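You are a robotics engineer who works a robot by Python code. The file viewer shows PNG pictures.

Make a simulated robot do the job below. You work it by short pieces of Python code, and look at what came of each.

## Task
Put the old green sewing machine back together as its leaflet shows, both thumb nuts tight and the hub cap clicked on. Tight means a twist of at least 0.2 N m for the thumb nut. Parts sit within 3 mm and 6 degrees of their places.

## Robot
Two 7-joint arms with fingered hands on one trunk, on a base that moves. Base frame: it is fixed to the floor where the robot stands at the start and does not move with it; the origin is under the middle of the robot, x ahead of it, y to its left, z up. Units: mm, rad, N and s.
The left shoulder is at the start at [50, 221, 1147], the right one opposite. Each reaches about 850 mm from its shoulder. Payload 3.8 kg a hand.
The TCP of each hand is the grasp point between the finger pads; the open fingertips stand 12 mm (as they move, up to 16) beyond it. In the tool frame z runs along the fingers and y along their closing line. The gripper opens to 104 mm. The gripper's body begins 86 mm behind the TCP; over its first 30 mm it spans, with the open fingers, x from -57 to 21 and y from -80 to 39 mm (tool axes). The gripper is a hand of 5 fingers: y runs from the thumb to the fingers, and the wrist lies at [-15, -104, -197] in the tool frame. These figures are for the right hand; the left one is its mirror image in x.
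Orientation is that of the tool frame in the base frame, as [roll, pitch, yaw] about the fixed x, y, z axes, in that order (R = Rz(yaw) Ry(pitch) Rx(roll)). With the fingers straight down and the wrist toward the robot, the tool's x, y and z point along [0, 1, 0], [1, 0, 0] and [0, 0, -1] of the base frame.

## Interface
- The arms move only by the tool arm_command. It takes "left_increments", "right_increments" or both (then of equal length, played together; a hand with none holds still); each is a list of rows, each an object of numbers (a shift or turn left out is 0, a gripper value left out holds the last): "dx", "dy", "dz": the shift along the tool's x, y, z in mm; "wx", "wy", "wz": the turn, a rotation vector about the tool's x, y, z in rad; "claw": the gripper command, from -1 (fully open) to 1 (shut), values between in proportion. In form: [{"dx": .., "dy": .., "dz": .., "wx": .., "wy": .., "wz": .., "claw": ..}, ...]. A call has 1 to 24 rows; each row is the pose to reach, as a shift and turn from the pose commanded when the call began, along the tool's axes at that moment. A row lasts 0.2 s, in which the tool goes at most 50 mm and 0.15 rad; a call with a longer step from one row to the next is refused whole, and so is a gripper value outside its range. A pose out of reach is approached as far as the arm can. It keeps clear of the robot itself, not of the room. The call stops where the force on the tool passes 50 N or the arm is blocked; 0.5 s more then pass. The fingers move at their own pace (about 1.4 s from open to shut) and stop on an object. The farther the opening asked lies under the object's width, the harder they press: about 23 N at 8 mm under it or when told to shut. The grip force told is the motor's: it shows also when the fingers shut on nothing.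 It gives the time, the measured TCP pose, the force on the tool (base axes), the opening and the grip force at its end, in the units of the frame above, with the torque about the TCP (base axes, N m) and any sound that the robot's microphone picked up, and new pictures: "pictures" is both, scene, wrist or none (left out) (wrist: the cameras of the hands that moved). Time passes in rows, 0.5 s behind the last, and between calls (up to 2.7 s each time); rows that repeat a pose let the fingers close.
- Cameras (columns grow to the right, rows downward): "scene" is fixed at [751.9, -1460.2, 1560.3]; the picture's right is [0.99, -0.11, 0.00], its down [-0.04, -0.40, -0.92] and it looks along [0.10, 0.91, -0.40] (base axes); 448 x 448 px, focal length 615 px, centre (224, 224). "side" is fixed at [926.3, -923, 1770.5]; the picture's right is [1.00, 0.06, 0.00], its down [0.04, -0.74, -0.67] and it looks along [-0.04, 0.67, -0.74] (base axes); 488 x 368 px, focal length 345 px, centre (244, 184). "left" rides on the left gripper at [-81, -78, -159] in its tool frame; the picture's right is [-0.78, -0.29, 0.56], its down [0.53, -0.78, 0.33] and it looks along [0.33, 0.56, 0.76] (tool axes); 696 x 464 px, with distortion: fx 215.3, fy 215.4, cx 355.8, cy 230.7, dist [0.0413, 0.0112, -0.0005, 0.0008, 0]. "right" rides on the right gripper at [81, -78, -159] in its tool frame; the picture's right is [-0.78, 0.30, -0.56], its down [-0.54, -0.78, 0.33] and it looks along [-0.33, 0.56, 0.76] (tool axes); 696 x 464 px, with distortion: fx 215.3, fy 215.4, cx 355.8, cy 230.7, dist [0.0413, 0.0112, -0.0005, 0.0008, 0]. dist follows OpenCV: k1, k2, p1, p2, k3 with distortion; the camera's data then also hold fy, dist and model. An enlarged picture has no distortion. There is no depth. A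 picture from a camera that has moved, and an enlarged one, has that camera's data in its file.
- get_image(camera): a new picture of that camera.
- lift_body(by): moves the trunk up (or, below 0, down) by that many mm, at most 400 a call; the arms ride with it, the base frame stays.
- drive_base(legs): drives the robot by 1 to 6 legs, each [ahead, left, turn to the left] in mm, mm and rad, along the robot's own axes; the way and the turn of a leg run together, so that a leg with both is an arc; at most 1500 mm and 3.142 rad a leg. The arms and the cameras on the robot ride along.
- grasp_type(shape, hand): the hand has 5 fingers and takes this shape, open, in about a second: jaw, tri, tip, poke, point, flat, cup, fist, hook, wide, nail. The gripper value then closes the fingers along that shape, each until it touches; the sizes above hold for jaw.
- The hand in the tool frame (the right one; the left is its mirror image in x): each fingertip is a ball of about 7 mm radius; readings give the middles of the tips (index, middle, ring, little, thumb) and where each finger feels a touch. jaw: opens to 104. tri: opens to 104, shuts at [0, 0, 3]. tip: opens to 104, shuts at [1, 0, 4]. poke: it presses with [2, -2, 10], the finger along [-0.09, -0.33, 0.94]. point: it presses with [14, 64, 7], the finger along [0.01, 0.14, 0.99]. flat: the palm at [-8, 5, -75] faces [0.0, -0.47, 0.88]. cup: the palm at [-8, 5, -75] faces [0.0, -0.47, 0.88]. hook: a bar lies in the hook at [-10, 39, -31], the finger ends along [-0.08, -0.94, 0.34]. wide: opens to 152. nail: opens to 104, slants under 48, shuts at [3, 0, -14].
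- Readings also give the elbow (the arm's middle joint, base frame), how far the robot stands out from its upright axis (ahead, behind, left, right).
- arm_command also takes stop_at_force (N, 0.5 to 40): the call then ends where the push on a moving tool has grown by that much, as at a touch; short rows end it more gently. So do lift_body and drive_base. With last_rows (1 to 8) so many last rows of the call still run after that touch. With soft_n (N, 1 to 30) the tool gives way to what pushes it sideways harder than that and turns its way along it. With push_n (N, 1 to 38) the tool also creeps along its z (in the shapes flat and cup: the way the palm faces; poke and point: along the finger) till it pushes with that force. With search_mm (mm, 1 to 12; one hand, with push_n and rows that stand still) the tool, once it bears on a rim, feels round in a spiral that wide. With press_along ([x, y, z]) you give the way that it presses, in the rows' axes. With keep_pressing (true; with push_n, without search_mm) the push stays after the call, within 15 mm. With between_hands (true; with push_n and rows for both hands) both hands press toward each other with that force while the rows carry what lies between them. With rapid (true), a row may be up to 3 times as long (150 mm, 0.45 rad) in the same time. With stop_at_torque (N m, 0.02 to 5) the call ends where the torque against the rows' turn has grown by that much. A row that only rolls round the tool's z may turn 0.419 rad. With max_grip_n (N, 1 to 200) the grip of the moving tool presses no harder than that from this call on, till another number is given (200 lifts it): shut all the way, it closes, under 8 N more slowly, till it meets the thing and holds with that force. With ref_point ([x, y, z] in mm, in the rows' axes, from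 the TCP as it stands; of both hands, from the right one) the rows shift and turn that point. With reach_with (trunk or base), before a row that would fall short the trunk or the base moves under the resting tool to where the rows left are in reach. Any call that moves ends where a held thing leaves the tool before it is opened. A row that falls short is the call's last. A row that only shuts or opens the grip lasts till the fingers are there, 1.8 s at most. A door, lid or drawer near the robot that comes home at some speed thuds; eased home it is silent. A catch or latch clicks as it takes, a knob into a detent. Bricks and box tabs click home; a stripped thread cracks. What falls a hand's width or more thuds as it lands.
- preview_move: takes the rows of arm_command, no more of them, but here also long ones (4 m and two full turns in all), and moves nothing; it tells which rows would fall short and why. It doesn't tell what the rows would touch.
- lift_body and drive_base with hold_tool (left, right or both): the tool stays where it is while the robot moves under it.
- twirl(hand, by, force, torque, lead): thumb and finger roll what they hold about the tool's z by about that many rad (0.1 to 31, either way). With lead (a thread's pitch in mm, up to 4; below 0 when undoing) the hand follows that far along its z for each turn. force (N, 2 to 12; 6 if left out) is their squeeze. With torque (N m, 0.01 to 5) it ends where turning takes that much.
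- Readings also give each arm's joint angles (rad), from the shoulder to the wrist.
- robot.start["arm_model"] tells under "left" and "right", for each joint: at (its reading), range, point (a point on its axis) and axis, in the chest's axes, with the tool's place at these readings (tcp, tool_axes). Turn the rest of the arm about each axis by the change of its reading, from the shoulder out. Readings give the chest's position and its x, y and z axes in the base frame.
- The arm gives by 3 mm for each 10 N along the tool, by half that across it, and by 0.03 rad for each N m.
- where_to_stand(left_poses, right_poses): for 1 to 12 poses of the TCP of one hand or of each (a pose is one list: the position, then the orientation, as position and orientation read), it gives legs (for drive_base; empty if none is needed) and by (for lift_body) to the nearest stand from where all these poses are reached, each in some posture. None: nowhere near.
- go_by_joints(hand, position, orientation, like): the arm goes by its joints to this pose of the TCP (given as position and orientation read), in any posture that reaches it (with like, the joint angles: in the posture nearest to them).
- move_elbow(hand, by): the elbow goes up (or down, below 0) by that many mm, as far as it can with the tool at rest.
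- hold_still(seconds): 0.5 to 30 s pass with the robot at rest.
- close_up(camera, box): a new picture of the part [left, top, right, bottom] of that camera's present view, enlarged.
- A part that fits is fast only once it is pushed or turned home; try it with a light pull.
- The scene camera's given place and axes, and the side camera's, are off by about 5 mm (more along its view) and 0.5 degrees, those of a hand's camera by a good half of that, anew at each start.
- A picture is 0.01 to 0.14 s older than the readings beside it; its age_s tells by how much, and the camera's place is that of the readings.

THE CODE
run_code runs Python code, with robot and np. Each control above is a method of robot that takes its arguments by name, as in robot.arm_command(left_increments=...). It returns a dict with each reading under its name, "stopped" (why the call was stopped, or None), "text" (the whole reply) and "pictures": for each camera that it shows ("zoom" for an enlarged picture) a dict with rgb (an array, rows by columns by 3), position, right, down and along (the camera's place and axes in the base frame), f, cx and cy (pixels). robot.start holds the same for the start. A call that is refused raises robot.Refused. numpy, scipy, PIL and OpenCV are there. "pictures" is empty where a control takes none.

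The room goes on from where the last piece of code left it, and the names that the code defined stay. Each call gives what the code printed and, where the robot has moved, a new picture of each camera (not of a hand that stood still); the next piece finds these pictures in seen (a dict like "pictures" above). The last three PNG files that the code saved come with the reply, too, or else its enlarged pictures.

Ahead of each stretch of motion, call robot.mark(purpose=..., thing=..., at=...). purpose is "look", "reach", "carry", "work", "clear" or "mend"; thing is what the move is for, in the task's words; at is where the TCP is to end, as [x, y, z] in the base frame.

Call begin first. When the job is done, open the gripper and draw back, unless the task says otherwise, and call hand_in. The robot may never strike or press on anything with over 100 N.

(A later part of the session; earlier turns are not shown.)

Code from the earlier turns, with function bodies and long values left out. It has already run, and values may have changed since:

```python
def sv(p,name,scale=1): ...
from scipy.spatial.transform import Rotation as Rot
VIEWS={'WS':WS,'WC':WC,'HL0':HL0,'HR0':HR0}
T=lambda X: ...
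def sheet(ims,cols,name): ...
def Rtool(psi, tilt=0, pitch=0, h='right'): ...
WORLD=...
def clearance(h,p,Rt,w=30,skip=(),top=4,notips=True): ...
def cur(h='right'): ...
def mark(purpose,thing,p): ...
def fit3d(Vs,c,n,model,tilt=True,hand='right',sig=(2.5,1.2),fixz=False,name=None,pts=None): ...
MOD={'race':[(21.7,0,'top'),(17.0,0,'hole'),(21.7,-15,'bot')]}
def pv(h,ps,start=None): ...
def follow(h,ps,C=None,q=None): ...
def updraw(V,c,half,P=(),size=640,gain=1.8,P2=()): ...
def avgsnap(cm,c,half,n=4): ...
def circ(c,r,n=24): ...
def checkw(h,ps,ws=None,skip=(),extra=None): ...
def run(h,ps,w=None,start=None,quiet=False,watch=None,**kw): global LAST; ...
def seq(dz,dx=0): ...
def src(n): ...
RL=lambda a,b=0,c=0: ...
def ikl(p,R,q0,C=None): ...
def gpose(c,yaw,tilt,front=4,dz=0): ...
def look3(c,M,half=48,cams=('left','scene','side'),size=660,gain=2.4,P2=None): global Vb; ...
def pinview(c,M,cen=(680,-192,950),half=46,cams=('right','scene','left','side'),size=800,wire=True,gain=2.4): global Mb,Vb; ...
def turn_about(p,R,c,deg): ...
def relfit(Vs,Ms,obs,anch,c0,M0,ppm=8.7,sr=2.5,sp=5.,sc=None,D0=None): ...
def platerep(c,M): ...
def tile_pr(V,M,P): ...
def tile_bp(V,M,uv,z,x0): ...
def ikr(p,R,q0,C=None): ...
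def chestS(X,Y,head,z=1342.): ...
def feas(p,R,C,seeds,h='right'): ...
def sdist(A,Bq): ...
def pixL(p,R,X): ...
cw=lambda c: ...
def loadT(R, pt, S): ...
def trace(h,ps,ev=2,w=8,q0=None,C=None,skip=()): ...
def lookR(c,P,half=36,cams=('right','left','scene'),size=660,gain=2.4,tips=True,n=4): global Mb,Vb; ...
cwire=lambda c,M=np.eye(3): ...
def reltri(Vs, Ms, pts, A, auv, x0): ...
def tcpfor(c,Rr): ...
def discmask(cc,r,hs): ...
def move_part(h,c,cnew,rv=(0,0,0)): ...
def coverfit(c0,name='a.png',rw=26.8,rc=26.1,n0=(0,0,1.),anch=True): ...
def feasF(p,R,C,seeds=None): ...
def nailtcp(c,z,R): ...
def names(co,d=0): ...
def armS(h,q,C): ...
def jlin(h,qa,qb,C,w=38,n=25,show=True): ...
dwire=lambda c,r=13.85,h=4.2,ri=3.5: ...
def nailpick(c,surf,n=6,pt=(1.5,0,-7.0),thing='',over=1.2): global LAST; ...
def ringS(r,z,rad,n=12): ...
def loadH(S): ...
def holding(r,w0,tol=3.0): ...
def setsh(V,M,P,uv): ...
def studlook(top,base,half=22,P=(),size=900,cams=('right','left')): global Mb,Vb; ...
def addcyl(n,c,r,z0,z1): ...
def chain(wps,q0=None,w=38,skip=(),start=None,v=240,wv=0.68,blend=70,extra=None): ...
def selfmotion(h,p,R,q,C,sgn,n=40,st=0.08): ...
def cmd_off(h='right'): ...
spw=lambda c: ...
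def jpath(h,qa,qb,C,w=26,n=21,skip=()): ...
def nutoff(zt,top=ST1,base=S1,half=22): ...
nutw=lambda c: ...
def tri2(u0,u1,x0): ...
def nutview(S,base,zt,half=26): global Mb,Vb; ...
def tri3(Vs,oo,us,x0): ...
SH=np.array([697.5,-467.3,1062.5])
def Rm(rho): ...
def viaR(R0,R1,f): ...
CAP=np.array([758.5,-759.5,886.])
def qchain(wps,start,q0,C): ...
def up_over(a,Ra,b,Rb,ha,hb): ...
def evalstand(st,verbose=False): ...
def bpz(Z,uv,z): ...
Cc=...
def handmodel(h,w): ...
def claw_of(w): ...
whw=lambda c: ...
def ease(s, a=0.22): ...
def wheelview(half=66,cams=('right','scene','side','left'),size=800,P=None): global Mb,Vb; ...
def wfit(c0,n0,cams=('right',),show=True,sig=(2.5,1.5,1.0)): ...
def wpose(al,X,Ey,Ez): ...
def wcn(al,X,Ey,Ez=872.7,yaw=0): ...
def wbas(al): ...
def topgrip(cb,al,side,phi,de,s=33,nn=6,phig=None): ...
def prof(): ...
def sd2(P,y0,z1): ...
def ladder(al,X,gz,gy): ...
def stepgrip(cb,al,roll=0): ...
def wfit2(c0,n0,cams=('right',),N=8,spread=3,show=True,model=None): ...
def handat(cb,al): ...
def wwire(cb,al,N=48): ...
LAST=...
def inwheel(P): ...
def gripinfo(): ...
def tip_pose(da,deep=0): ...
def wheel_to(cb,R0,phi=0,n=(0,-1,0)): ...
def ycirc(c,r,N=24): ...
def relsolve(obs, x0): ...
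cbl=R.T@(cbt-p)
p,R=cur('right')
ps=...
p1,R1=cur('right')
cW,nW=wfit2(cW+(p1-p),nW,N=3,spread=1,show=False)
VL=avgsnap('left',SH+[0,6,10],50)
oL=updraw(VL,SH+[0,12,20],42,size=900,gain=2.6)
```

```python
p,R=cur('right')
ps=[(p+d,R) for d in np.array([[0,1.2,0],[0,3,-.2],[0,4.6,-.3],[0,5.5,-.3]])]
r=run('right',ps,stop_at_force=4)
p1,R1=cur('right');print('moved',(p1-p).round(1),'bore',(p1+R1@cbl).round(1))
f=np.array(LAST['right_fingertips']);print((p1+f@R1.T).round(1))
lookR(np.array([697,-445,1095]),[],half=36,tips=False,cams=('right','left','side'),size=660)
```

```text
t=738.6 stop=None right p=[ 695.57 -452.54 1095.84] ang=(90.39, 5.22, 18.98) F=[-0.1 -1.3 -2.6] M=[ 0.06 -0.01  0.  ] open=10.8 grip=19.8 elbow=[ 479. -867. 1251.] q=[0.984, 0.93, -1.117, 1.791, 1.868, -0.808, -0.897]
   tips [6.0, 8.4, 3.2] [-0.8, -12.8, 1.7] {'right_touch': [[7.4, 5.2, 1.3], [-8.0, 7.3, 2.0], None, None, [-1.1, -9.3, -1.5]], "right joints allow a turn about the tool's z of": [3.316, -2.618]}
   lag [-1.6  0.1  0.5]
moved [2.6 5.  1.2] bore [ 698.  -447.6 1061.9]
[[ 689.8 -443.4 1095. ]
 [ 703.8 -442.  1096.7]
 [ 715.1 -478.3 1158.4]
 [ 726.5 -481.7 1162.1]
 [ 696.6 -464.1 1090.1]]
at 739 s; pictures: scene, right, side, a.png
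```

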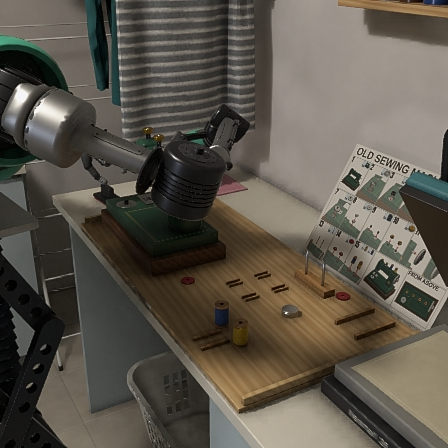

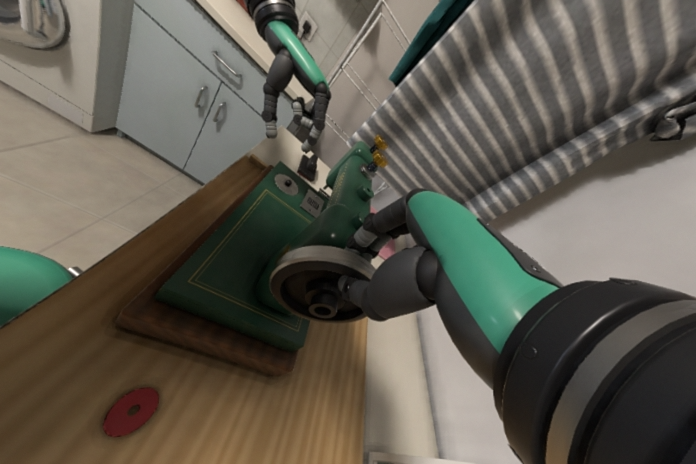

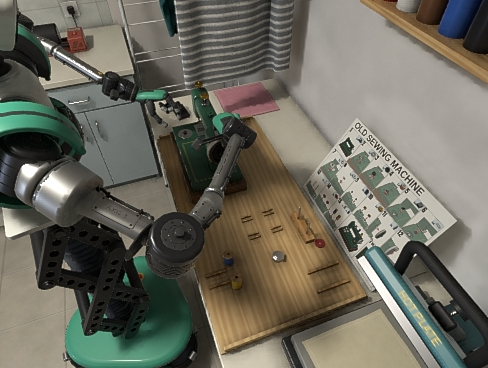

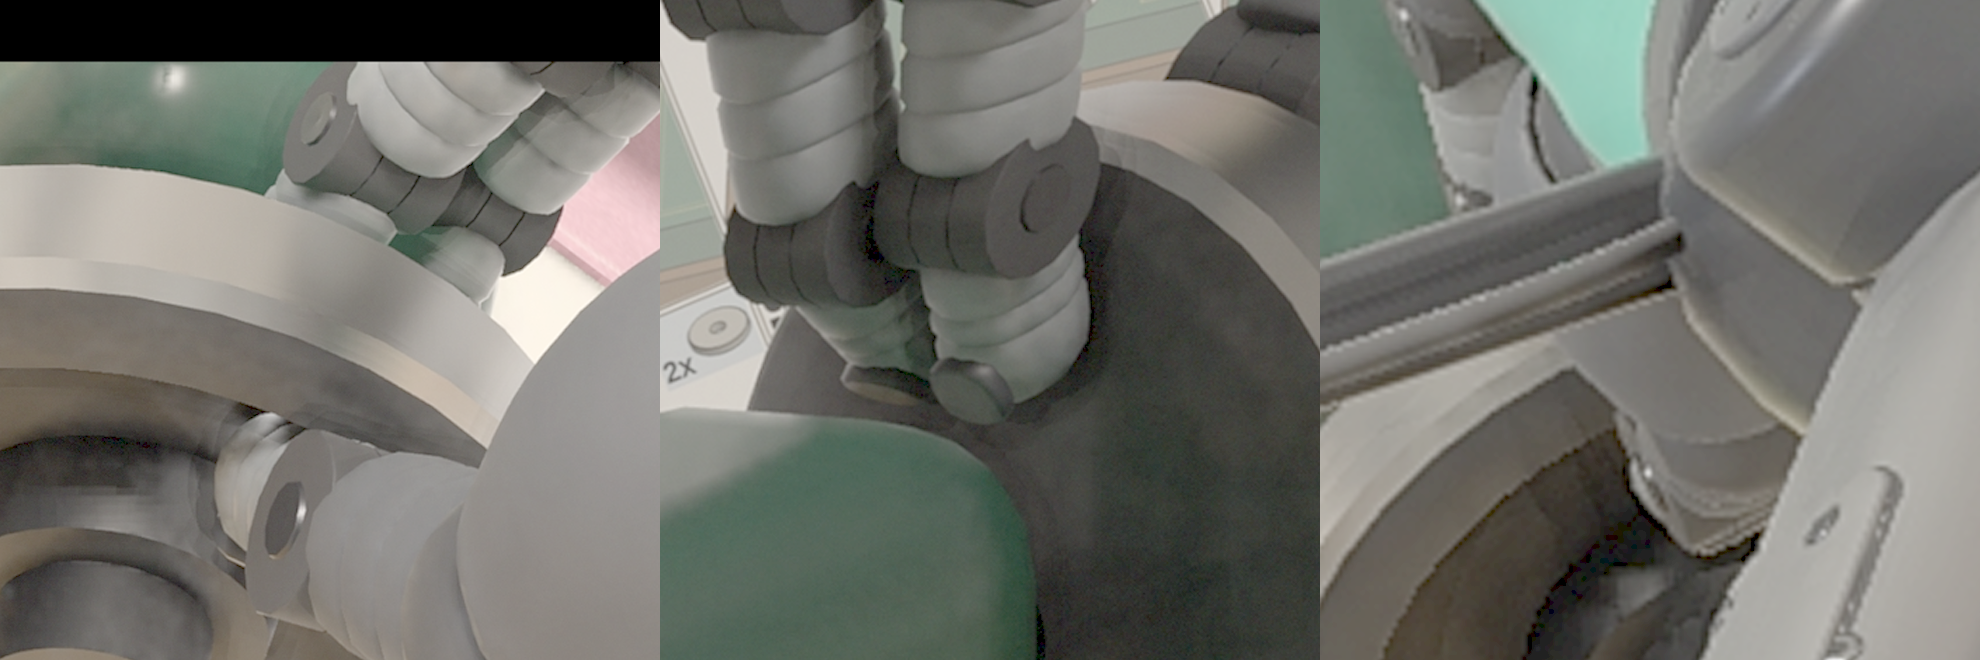

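```python
p,R=cur('right');pit0=np.degrees(np.arcsin(R[2,1]))
def byfing(Yf,Zf,pit,w,X=697.0):
    R_=Rot.from_euler('x',pit-pit0,degrees=True).as_matrix()@R;sep=w+14.3
    return np.array([X,Yf,Zf])-R_@np.array([0,sep/2-.8,3.6]),R_
kn=[(-443,1097,19,13.5),(-443,1099.3,19,17),(-442.9,1102,19.5,21),(-442.3,1104.5,20.5,25.5),(-441.5,1107,22,30.5),(-439.5,1110,26,38),(-437,1113,31,47),(-434,1114.5,36.5,55),(-432.5,1115,40,60.5),(-432,1115,41,62)]
ps=[byfing(*k) for k in kn];ws=[k[3] for k in kn]
for (p_,R_),w_ in zip(ps,ws): print(p_.round(1),'thumb',(p_+R_@[0,-(w_+14.3)/2-.8,3]).round(1),clearance('right',p_,R_,w_,('shaft',),top=1,notips=False))
Q=follow('right',ps);print(Q[-1].round(2),pv('right',ps))
```

```text
[ 696.8 -456.6 1096.1] thumb [ 697.1 -469.5 1088.5] [('tips/pillar', -0.7)]
[ 696.8 -458.2 1097.9] thumb [ 697.1 -472.8 1089.7] [('tips/pillar', -0.3)]
[ 696.8 -460.  1099.8] thumb [ 697.2 -476.4 1090.8] [('tips/pillar', 0.8)]
[ 696.8 -461.4 1101.2] thumb [ 697.2 -479.8 1091.1] [('tips/pillar', 2.1)]
[ 696.8 -462.9 1102.2] thumb [ 697.2 -483.3 1090.8] [('tips/pillar', 3.7)]
[ 696.8 -463.9 1102.1] thumb [ 697.3 -486.8 1087.6] [('tips/pillar', 5.7)]
[ 696.9 -464.4 1100.7] thumb [ 697.3 -489.9 1081.9] [('tips/pillar', 8.3)]
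[ 696.9 -463.3 1097.2] thumb [ 697.4 -490.1 1073.8] [('tips/pillar', 9.9)]
[ 696.9 -462.8 1094.2] thumb [ 697.4 -490.2 1067.4] [('tips/pillar', 10.4)]
[ 696.9 -462.5 1093.2] thumb [ 697.4 -490.  1065.4] [('tips/pillar', 10.4)]
[ 0.63  0.93 -0.85  1.7   2.36 -0.76 -1.48] every row is in reach
at 739 s; pictures: scene, side
```

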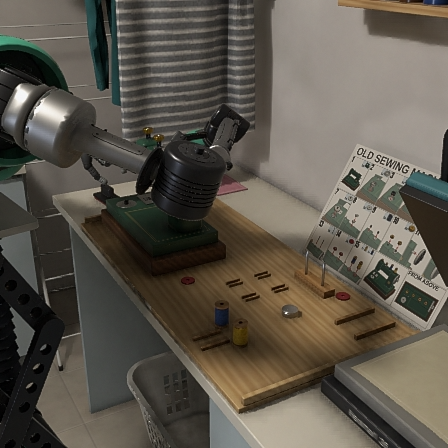

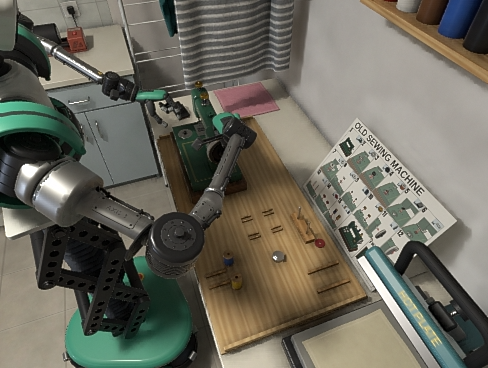

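```python
mark('reach','handwheel',ps[-1][0])
r=run('right',[(p,R)]+ps,w=[11]+ws)
print(LAST['right_fingertips'],LAST.get('right_touch'))
p1,R1=cur('right');f=np.array(LAST['right_fingertips']);print((p1+f@R1.T).round(1)[[0,1,4]])
cW,nW=wfit2(np.array([696,-479,1062.5]),np.array([0,-1.,0]),N=5,spread=2,show=False)
lookR(np.array([697,-462,1075]),[],half=62,tips=False,cams=('right','left','side'),size=660)
```

```text
t=741.2 stop=None right p=[ 694.1  -459.63 1092.46] ang=(90.32, 5.06, 40.57) F=[-0.2  0.1  0.1] M=[-0.03 -0.03  0.  ] open=59.7 grip=0.0 elbow=[ 439. -879. 1200.] q=[0.618, 0.925, -0.831, 1.707, 2.335, -0.766, -1.454]
   tips [9.7, 38.5, 3.6] [-0.1, -39.0, 3.7] {"right joints allow a turn about the tool's z of": [0.698, -2.269]}
   lag [ 1.6 -2.9  1.3]
[[9.7, 38.5, 3.6], [-8.6, 36.9, 3.7], [-24.6, -7.5, -55.7], [-36.7, -7.7, -61.4], [-0.1, -39.0, 3.7]] None
[[ 684.6 -427.6 1114.1]
 [ 702.8 -429.7 1114.2]
 [ 694.7 -486.9 1064.3]]
936.09 [ 695.6 -478.5 1061.9] [-0.012 -1.    -0.014] alpha 90.8 tool [ -0.4 -34.2  11.1] [ -2.2 -44. ]
911.84 [ 695.5 -478.9 1062. ] [-0.018 -1.    -0.018] alpha 91.0 tool [ -0.3 -34.5  10.7] [ -1.9 -44.2]
905.5 [ 695.4 -479.2 1062.1] [-0.019 -1.    -0.02 ] alpha 91.2 tool [ -0.3 -34.6  10.4] [ -1.8 -44.2]
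at 741 s; pictures: scene, right, side, a.png
```

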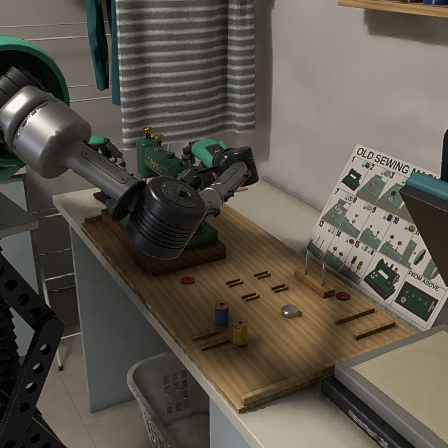

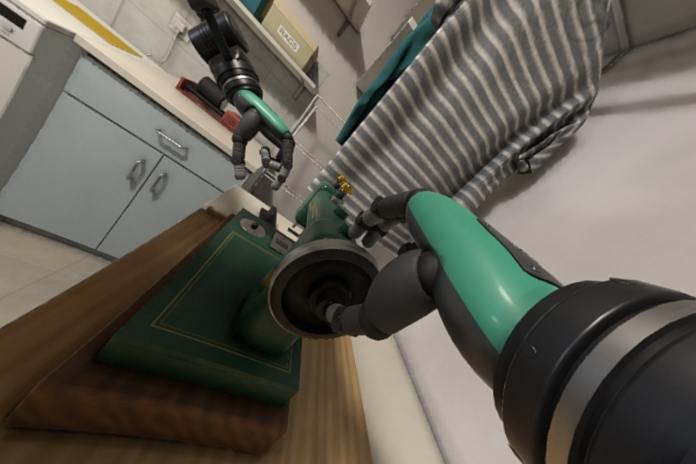

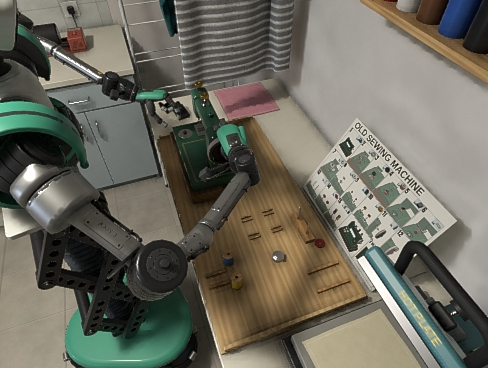

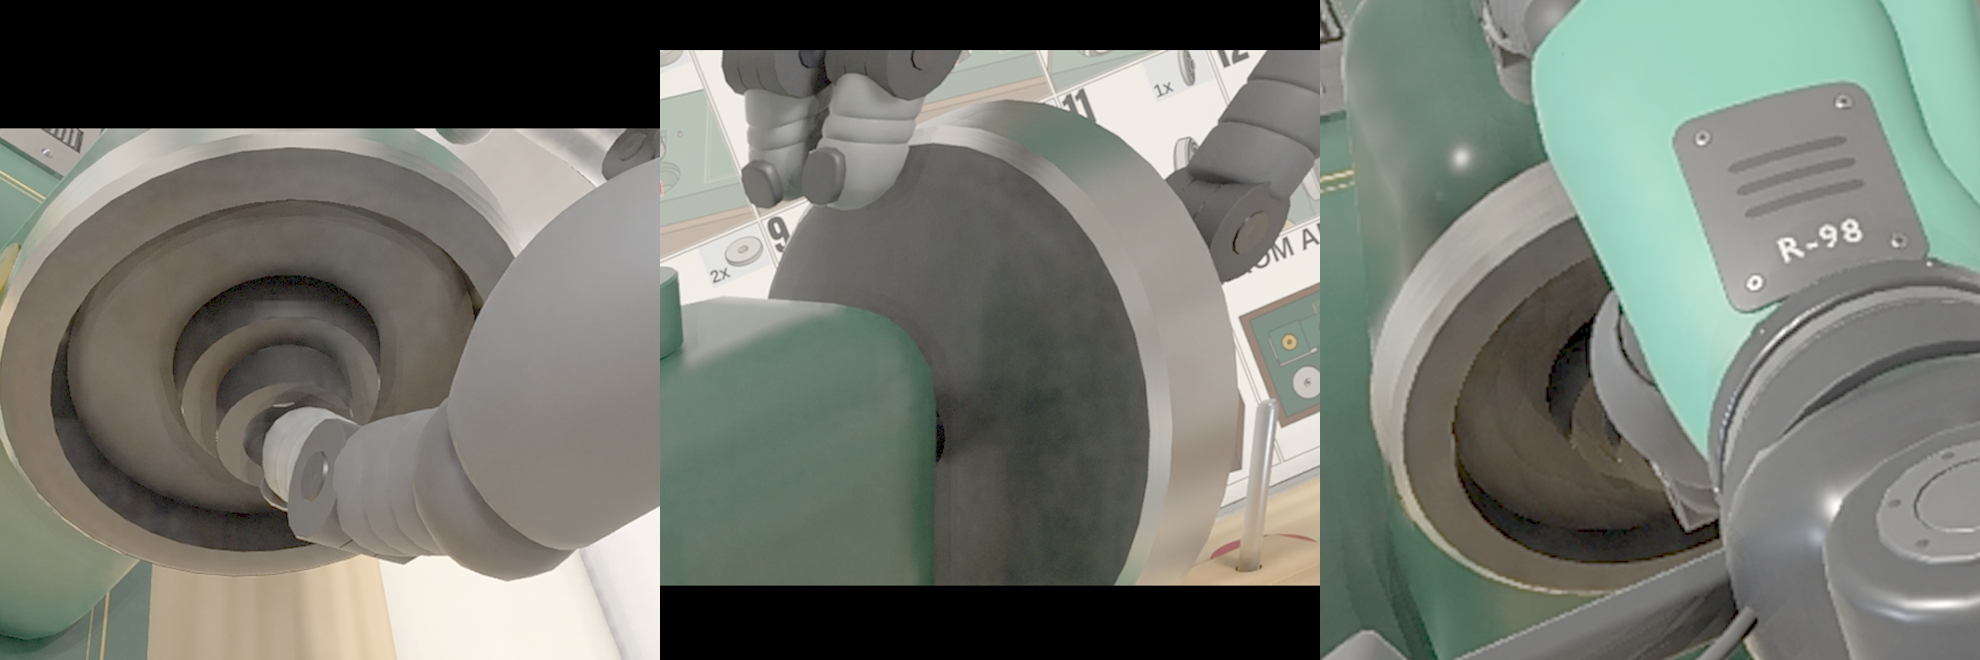

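```python
p,R=cur('right');mark('work','handwheel',p+[0,15,3])
ps=[(p+d,R) for d in np.array([[.3,1,2.5],[.5,4,3.5],[.5,8,3.5],[.5,12,3.5],[.5,15,3.5],[.5,17.5,3.5],[.5,20,3.5]])]
r=run('right',ps,stop_at_force=6)
print(LAST['right_fingertips'],LAST.get('right_touch'),[l for l in LAST['text'].split('\n') if 'sound' in l.lower() or 'click' in l.lower()])
p1,R1=cur('right');f=np.array(LAST['right_fingertips']);print((p1-p).round(1),(p1+f@R1.T).round(1)[[0,1,4]])
cW,nW=wfit2(np.array([696,-471,1062.5]),np.array([0,-1.,0]),N=5,spread=2,show=False)
lookR(np.array([697,-455,1075]),[],half=62,tips=False,cams=('right','left','side'),size=660)
```

```text
t=743.1 stop=None right p=[ 695.25 -445.52 1095.5 ] ang=(90.33, 5.3, 40.84) F=[-0.8 -4.3  0.2] M=[-0.15  0.02  0.  ] open=63.8 grip=0.1 elbow=[ 448. -871. 1200.] q=[0.667, 0.901, -0.881, 1.71, 2.323, -0.728, -1.431]
   tips [9.7, 38.5, 3.6] [-0.2, -41.0, 3.7] {'right_touch': [None, None, None, None, [0.1, -35.1, 6.0]], "right joints allow a turn about the tool's z of": [0.524, -2.443]}
   lag [0.9 2.9 1.8]
[[9.7, 38.5, 3.6], [-8.6, 36.9, 3.7], [-24.6, -7.5, -55.7], [-36.7, -7.7, -61.4], [-0.2, -41.0, 3.7]] [None, None, None, None, [0.1, -35.1, 6.0]] []
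[ 1.1 14.1  3. ] [[ 685.7 -413.5 1117.3]
 [ 704.  -415.7 1117.4]
 [ 696.  -474.1 1065.9]]
929.61 [ 695.6 -469.7 1061.1] [-0.031 -0.999 -0.031] alpha 91.8 tool [  0.8 -40.8  10.1] [ -1.2 -44.4]
921.7 [ 695.6 -469.6 1061.1] [-0.023 -0.999 -0.035] alpha 92.0 tool [  0.7 -40.7  10.3] [ -1.7 -44.6]
920.13 [ 695.7 -469.4 1061. ] [-0.02  -0.999 -0.035] alpha 92.0 tool [  0.7 -40.6  10.5] [ -1.9 -44.6]
at 743 s; pictures: scene, right, side, a.png
```

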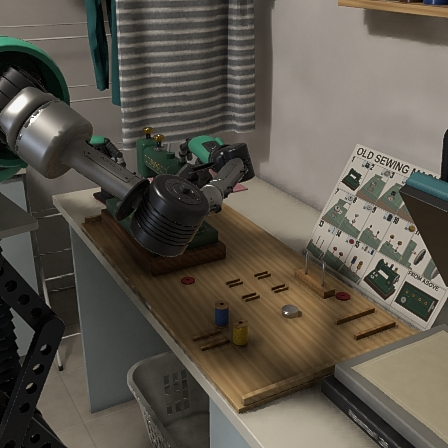

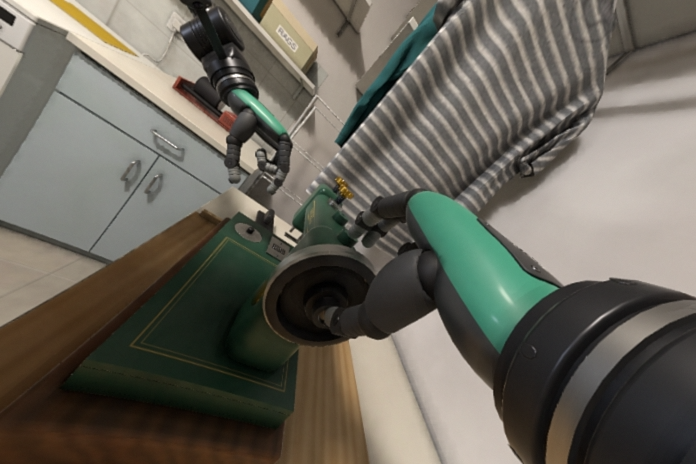

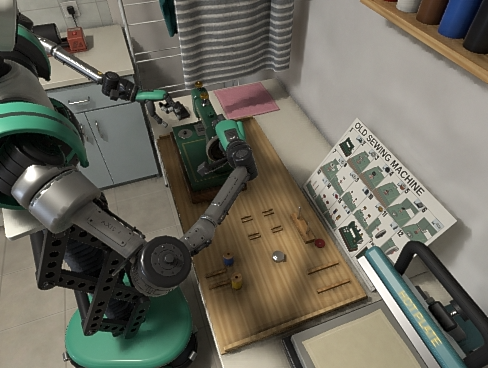

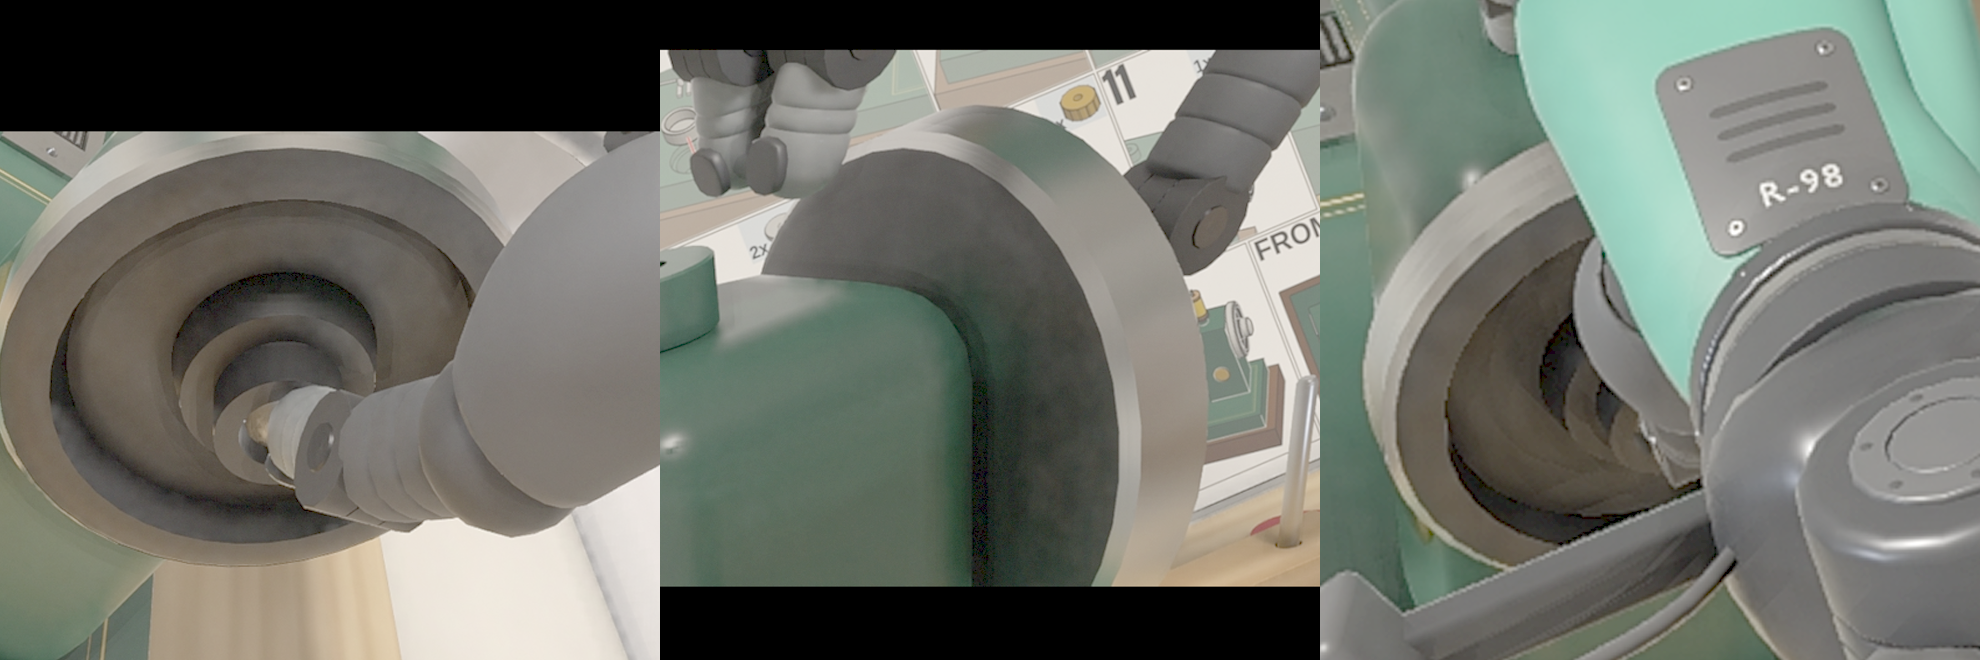

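```python
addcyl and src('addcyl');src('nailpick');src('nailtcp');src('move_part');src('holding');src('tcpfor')
WORLD['wheel']=([645,-459.5,1010],[750,-438,1115],4);WORLD['hub']=([679.5,-471,1044.5],[715.5,-455,1080.5],4)
V=VIEWS['DB_cap'];print(type(V),T(V['position']).round() if isinstance(V,dict) else len(V))
Vs=[avgsnap(cm,CAP-[0,0,6],32) for cm in('scene','side')]
ims=[updraw(V_,CAP-[0,0,6],26,P=np.r_[circ([*CAP[:2],872.7],17,24)[0],[CAP]],size=600,gain=1.6)[0] for V_ in [V]+Vs]
sheet(ims,3,'a.png')
```

```text
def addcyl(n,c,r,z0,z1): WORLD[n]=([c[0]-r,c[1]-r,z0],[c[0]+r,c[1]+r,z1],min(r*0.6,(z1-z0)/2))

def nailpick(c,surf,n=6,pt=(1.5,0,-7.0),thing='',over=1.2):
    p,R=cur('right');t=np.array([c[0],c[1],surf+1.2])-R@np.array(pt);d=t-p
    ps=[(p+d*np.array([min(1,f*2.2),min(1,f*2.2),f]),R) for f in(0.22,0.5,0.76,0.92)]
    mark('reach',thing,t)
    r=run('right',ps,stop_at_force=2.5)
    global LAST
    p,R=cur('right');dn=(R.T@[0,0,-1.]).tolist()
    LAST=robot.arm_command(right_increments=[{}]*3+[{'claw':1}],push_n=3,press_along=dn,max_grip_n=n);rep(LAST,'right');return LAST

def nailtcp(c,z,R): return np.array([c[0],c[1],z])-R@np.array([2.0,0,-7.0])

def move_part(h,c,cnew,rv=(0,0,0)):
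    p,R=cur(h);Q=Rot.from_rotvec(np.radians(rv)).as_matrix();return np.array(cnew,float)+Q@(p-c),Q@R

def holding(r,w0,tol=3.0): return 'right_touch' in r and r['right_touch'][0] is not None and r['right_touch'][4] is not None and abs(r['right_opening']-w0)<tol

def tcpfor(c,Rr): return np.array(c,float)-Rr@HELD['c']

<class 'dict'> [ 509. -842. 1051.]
at 743 s; pictures: a.png
```

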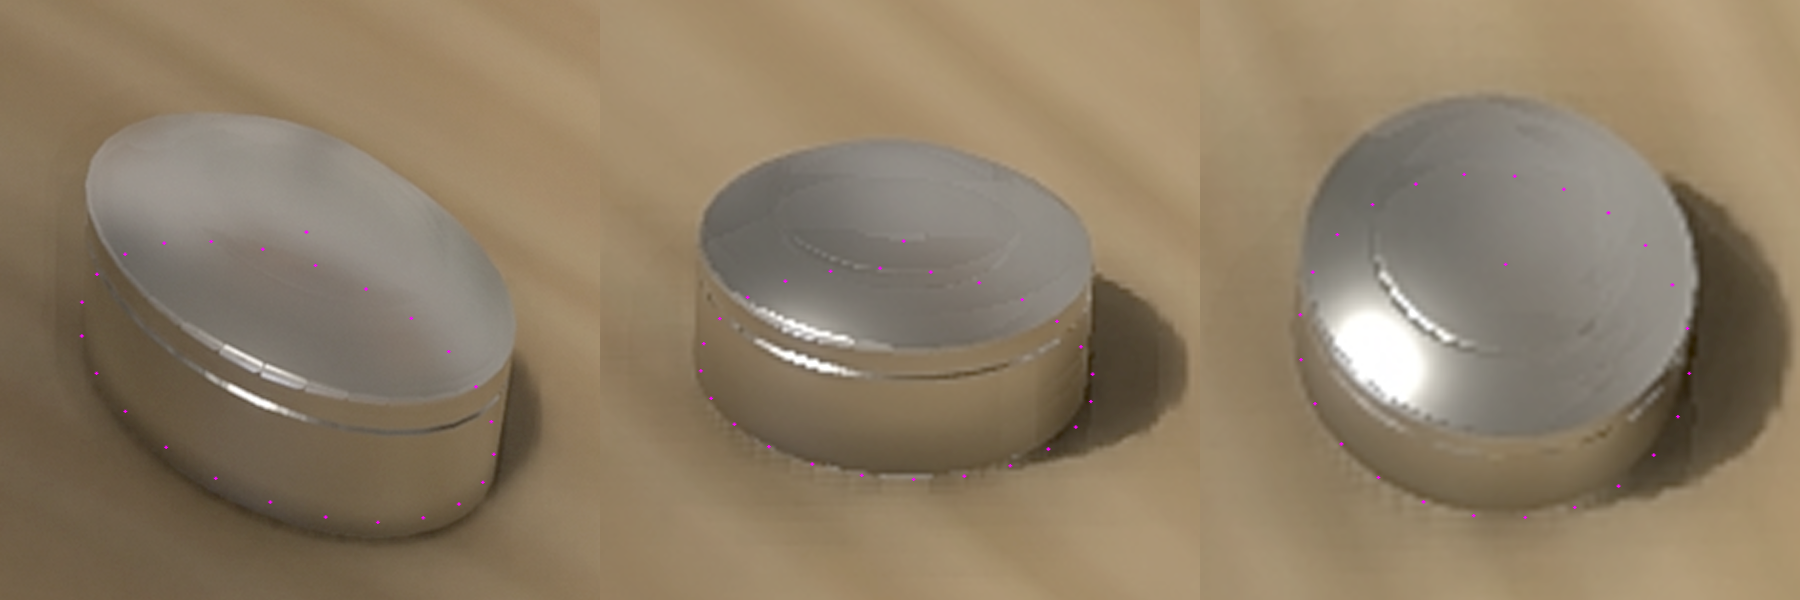

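```python
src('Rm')
p,R=cur('right');q0=np.array(LAST['right_joint angles']);HUB=np.array([697.3,-470.8,1062.2])
res=[]
for psi in(70,40,10,-20,-50):
    Rp=Rtool(psi);pc_=np.array([*CAP[:2],905.])
    w1=[(p+[0,-14,20],R),(p+[8,-75,25],viaR(R,Rp,.1)),(pc_+[-5,40,70],viaR(R,Rp,.9)),(pc_,Rp)]
    q1,c1,i1=qchain(w1,(p,R),q0,Cc)
    for rho in(-60,-30,0,30,60,90):
        Rh=Rm(rho);ph=HUB+[0,-25,0]
        w2=[(pc_+[0,0,40],Rp),(ph+[12,-75,-12],viaR(Rp,Rh,.88)),(ph,Rh)]
        q2,c2,i2=qchain(w2,(pc_,Rp),q1,Cc);res.append((round(c1+c2,2),psi,rho,round(c1,2),round(c2,2),i1,i2,q1.round(2).tolist(),q2.round(2).tolist()))
res.sort()
for x in res[:8]: print(x)
```

```text
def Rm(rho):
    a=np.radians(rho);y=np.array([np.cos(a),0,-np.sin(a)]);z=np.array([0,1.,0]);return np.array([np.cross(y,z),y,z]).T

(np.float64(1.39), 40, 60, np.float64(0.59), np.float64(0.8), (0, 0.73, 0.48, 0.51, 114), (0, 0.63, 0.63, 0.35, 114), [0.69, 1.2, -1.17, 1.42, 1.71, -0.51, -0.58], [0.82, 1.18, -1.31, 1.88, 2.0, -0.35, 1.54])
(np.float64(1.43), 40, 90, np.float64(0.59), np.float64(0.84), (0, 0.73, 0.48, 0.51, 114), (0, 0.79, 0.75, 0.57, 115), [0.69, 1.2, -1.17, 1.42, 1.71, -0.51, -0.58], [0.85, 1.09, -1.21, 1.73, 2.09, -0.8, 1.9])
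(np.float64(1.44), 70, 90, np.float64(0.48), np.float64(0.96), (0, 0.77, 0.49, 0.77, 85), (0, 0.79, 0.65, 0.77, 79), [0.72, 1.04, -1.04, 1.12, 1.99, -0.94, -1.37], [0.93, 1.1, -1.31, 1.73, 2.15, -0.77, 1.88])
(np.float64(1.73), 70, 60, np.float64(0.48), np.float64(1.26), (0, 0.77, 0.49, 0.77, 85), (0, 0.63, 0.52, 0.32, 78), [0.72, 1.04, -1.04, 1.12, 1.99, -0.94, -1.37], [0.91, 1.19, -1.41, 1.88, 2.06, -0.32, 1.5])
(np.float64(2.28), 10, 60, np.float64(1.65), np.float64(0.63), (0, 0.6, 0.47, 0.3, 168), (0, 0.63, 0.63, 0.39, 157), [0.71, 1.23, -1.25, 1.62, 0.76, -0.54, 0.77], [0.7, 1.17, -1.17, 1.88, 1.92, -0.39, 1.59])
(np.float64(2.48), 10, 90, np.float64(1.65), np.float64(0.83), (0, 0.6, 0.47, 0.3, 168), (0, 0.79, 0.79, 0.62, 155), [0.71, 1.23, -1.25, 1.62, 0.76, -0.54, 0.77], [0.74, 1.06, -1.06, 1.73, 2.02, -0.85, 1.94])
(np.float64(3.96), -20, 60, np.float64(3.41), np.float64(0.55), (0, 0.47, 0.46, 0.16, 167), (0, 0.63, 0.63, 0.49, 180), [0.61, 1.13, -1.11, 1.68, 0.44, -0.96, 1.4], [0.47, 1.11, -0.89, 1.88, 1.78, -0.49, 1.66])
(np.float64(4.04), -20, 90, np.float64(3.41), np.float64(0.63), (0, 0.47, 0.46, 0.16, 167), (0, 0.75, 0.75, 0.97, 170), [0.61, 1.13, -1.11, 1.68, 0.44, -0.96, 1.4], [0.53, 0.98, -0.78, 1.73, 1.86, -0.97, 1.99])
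at 743 s; pictures: none, as the robot has not moved
```

```python
p,R=cur('right');pc0=p+np.array([0.9,2.9,1.8]);Rp=Rtool(40);pc_=np.array([*CAP[:2],903.])
wps=[(p+[0,-9,16],R),(p+[2,-38,24],R),(p+[18,-130,0],viaR(R,Rp,.35)),(pc_+[-3,14,52],viaR(R,Rp,.95)),(pc_,Rp)]
ps,Q,info=chain(wps,w=60,start=(pc0,R),v=230,blend=50);print(info)
ws=[62]*6+[46]*(len(ps)-6)
hc=checkw('right',ps,ws);print(hc[:6])
```

```text
{'n': 16, 'err': 0.1, 'm': 0.47, 'dq': 0.13, 'q6min': 0.51, 'arm': (114, 'presslid'), 'hand': ('tips/cap', 16.4), 'end': [0.68, 1.19, -1.16, 1.42, 1.7, -0.51, -0.59]}
16 rows; hand [-5, 5, 17, 21, 46, 72, 109, 136, 114, 84, 54, 30, 18, 13, 12, 11] ('tips/hub', -5.9) arm (114, 'presslid') ikerr 0.1 margin 0.48 end [ 0.69  1.21 -1.16  1.44  1.68 -0.51 -0.56]
  steps 45 0.133 every row is in reach
[('tips/hub', -5.9), ('tips/hub', 5.4), ('tips/wheel', 17.4), ('tips/wheel', 21.8), ('tips/wheel', 46.8), ('tips/hub', 72.5)]
at 743 s; pictures: scene, side
```

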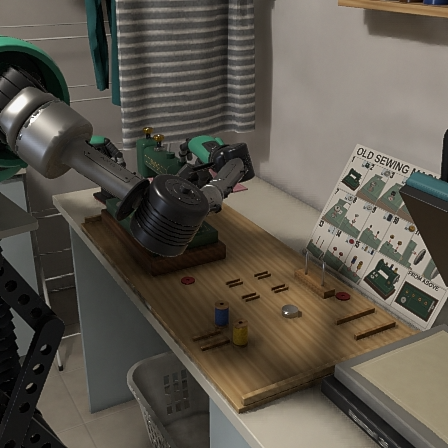

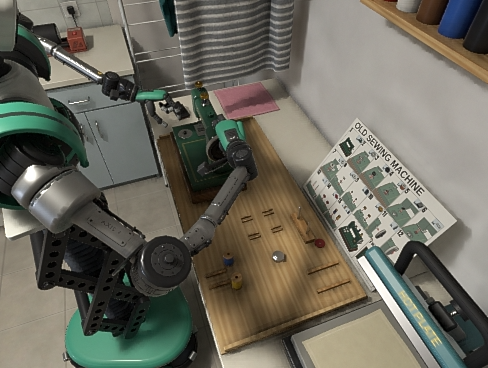

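```python
mark('reach','hub cap',[*CAP[:2],884])
r=run('right',ps,w=ws,start=(pc0,R),watch=.5)
MOD['cap']=[(17,0,'top'),(17,-12,'bot')]
def capfit(c0,n0=np.array([0,0,1.]),cams=('right',),tilt=False,fixz=True):
    p,R=cur('right');Vs=[avgsnap(cm,c0-5*n0,34,n=3) for cm in cams]
    c,n,ims=fit3d(Vs,c0,n0,MOD['cap'],tilt=tilt,fixz=fixz,sig=(6,3,1.3));print(cams,c.round(1),n.round(3),'tool',(R.T@(c-p)).round(1));return c,n,ims
o=[capfit(np.array([*CAP[:2],884.7]),cams=(cm,)) for cm in('right','scene','side')]
sheet([np.array(x[2][0]) for x in o],3,'a.png');print(LAST['right_fingertips'])
Vw=[avgsnap(cm,HUB,70) for cm in('scene','side')];cS,nS,ims=fit3d(Vw,HUB,np.array([0,-1.,0]),MOD['wheel'],hand=None);print(cS.round(1),nS.round(3));sheet([np.array(i) for i in ims],2,'b.png')
```

```text
t=746.6 stop=None right p=[ 757.86 -758.35  901.39] ang=(39.9, 0.03, 0.06) F=[-0.3  0.6 -0.2] M=[-0.01 -0.01  0.  ] open=45.3 grip=0.1 elbow=[ 410. -924. 1253.] q=[0.668, 1.199, -1.138, 1.433, 1.691, -0.517, -0.576]
   tips [9.1, 30.0, 4.2] [0.3, -31.3, 2.1] {"right joints allow a turn about the tool's z of": [0.0, -1.396]}
   lag [ 1.  -0.6  1.6]
('right',) [ 758.7 -759.3  884.7] [0. 0. 1.] tool [-1.2  0.  16.7]
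('scene',) [ 757.6 -761.5  884.7] [0. 0. 1.] tool [-2.2 -2.2 16.7]
('side',) [ 762.8 -752.5  884.7] [0. 0. 1.] tool [ 1.3  7.6 16.7]
[[9.1, 30.0, 4.2], [-9.0, 30.4, 4.1], [-25.9, -6.9, -55.0], [-36.7, -7.7, -61.4], [0.3, -31.3, 2.1]]
[ 696.6 -466.9 1061.9] [ 0.017 -1.    -0.008]
at 747 s; pictures: scene, right, side, b.png
```

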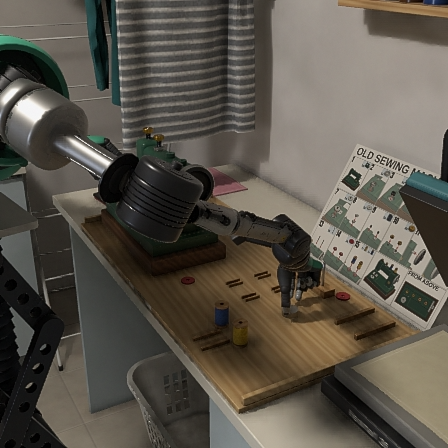

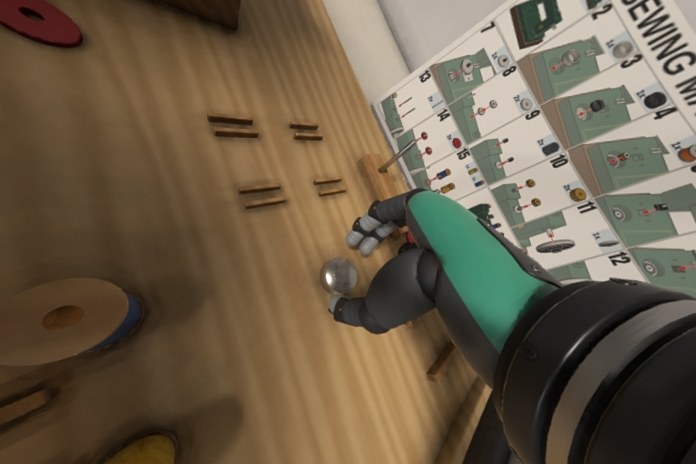

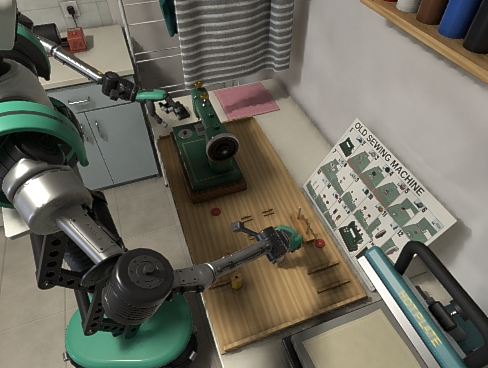

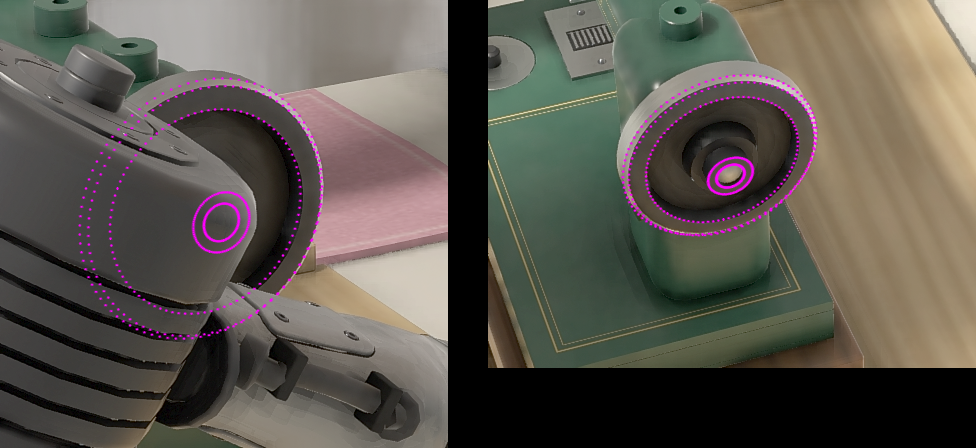

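```python
sheet([np.array(x[2][0]) for x in o[:2]],2,'a.png')
z=robot.close_up(camera='right',box=[500,190,640,290]);sv(z['pictures']['zoom']['rgb'],'b.png')
z=robot.close_up(camera='right',box=[385,90,505,210]);sv(z['pictures']['zoom']['rgb'],'c.png')
```

```text
at 747 s; pictures: a.png, b.png, c.png
```

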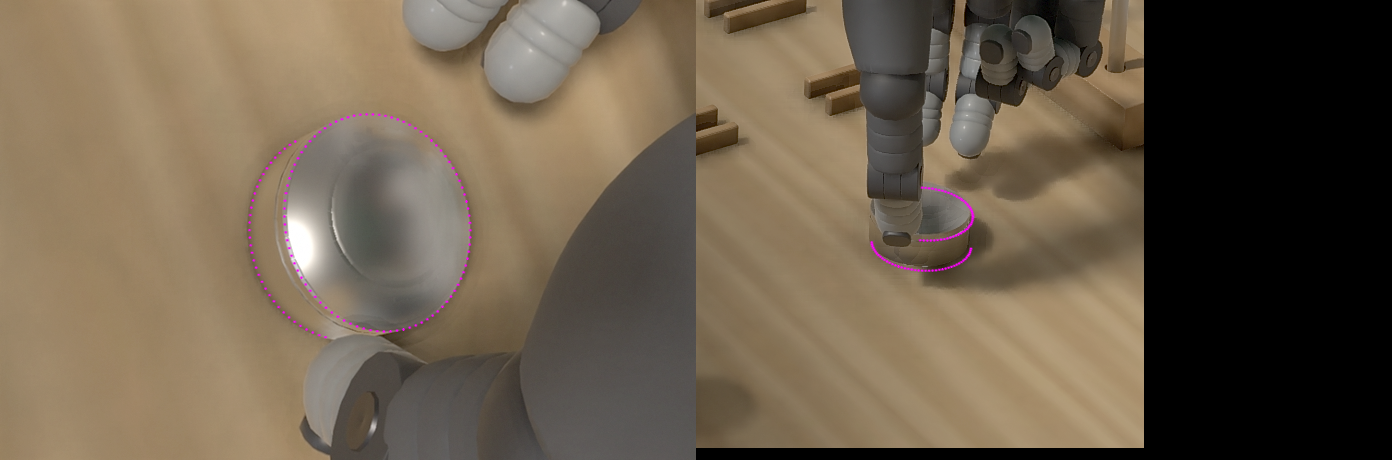

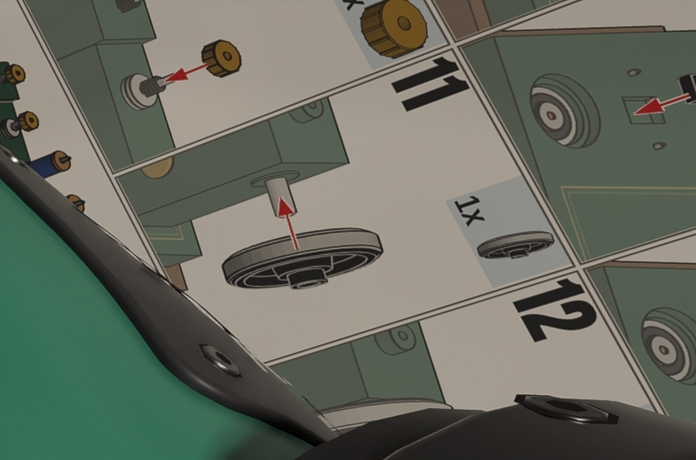

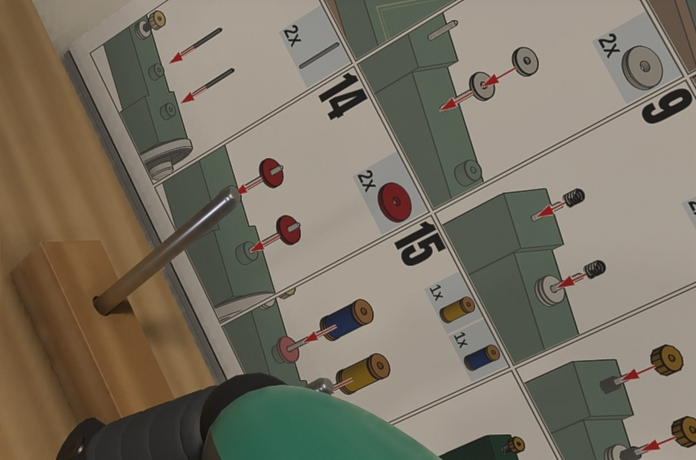

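```python
p,R=cur('right');cC=o[0][0];Rg=R@Rot.from_rotvec([-np.radians(1.8),0,0]).as_matrix()
tg=np.array([cC[0],cC[1],872.7])-Rg@np.array([0,0.3,11.3])
ps=[(p+(tg-p)*np.array([min(1,f*2),min(1,f*2),f]),viaR(R,Rg,min(1,f*2))) for f in(.2,.5,.78,.93,1)]
r=run('right',ps,w=[43,None,None,None,None],stop_at_force=2.5)
c_,n_,ims=capfit(cC);print(LAST['right_fingertips'],LAST.get('right_touch'))
```

```text
t=747.9 stop=None right p=[ 757.8  -759.68  884.39] ang=(39.89, 0.12, 1.96) F=[ 0.6 -0.4 -0.1] M=[-0.02  0.03  0.04] open=42.9 grip=0.1 elbow=[ 408. -921. 1240.] q=[0.616, 1.173, -1.115, 1.386, 1.77, -0.466, -0.682]
   tips [8.8, 28.1, 4.1] [0.9, -29.8, 3.2] {'right_touch': [None, None, None, None, [3.5, -32.6, 11.6]], "right joints allow a turn about the tool's z of": [0.0, -1.222]}
   lag [ 1.2 -0.8  0.8]
('right',) [ 757.7 -758.7  884.7] [0. 0. 1.] tool [ 0.8  0.5 -0.3]
[[8.8, 28.1, 4.1], [-9.1, 29.3, 3.6], [-25.9, -6.9, -55.0], [-36.7, -7.7, -61.4], [0.9, -29.8, 3.2]] [None, None, None, None, [3.5, -32.6, 11.6]]
at 748 s; pictures: scene, right, side, 5347_zoom.png, 5349_zoom.png, 5351_zoom.png
```

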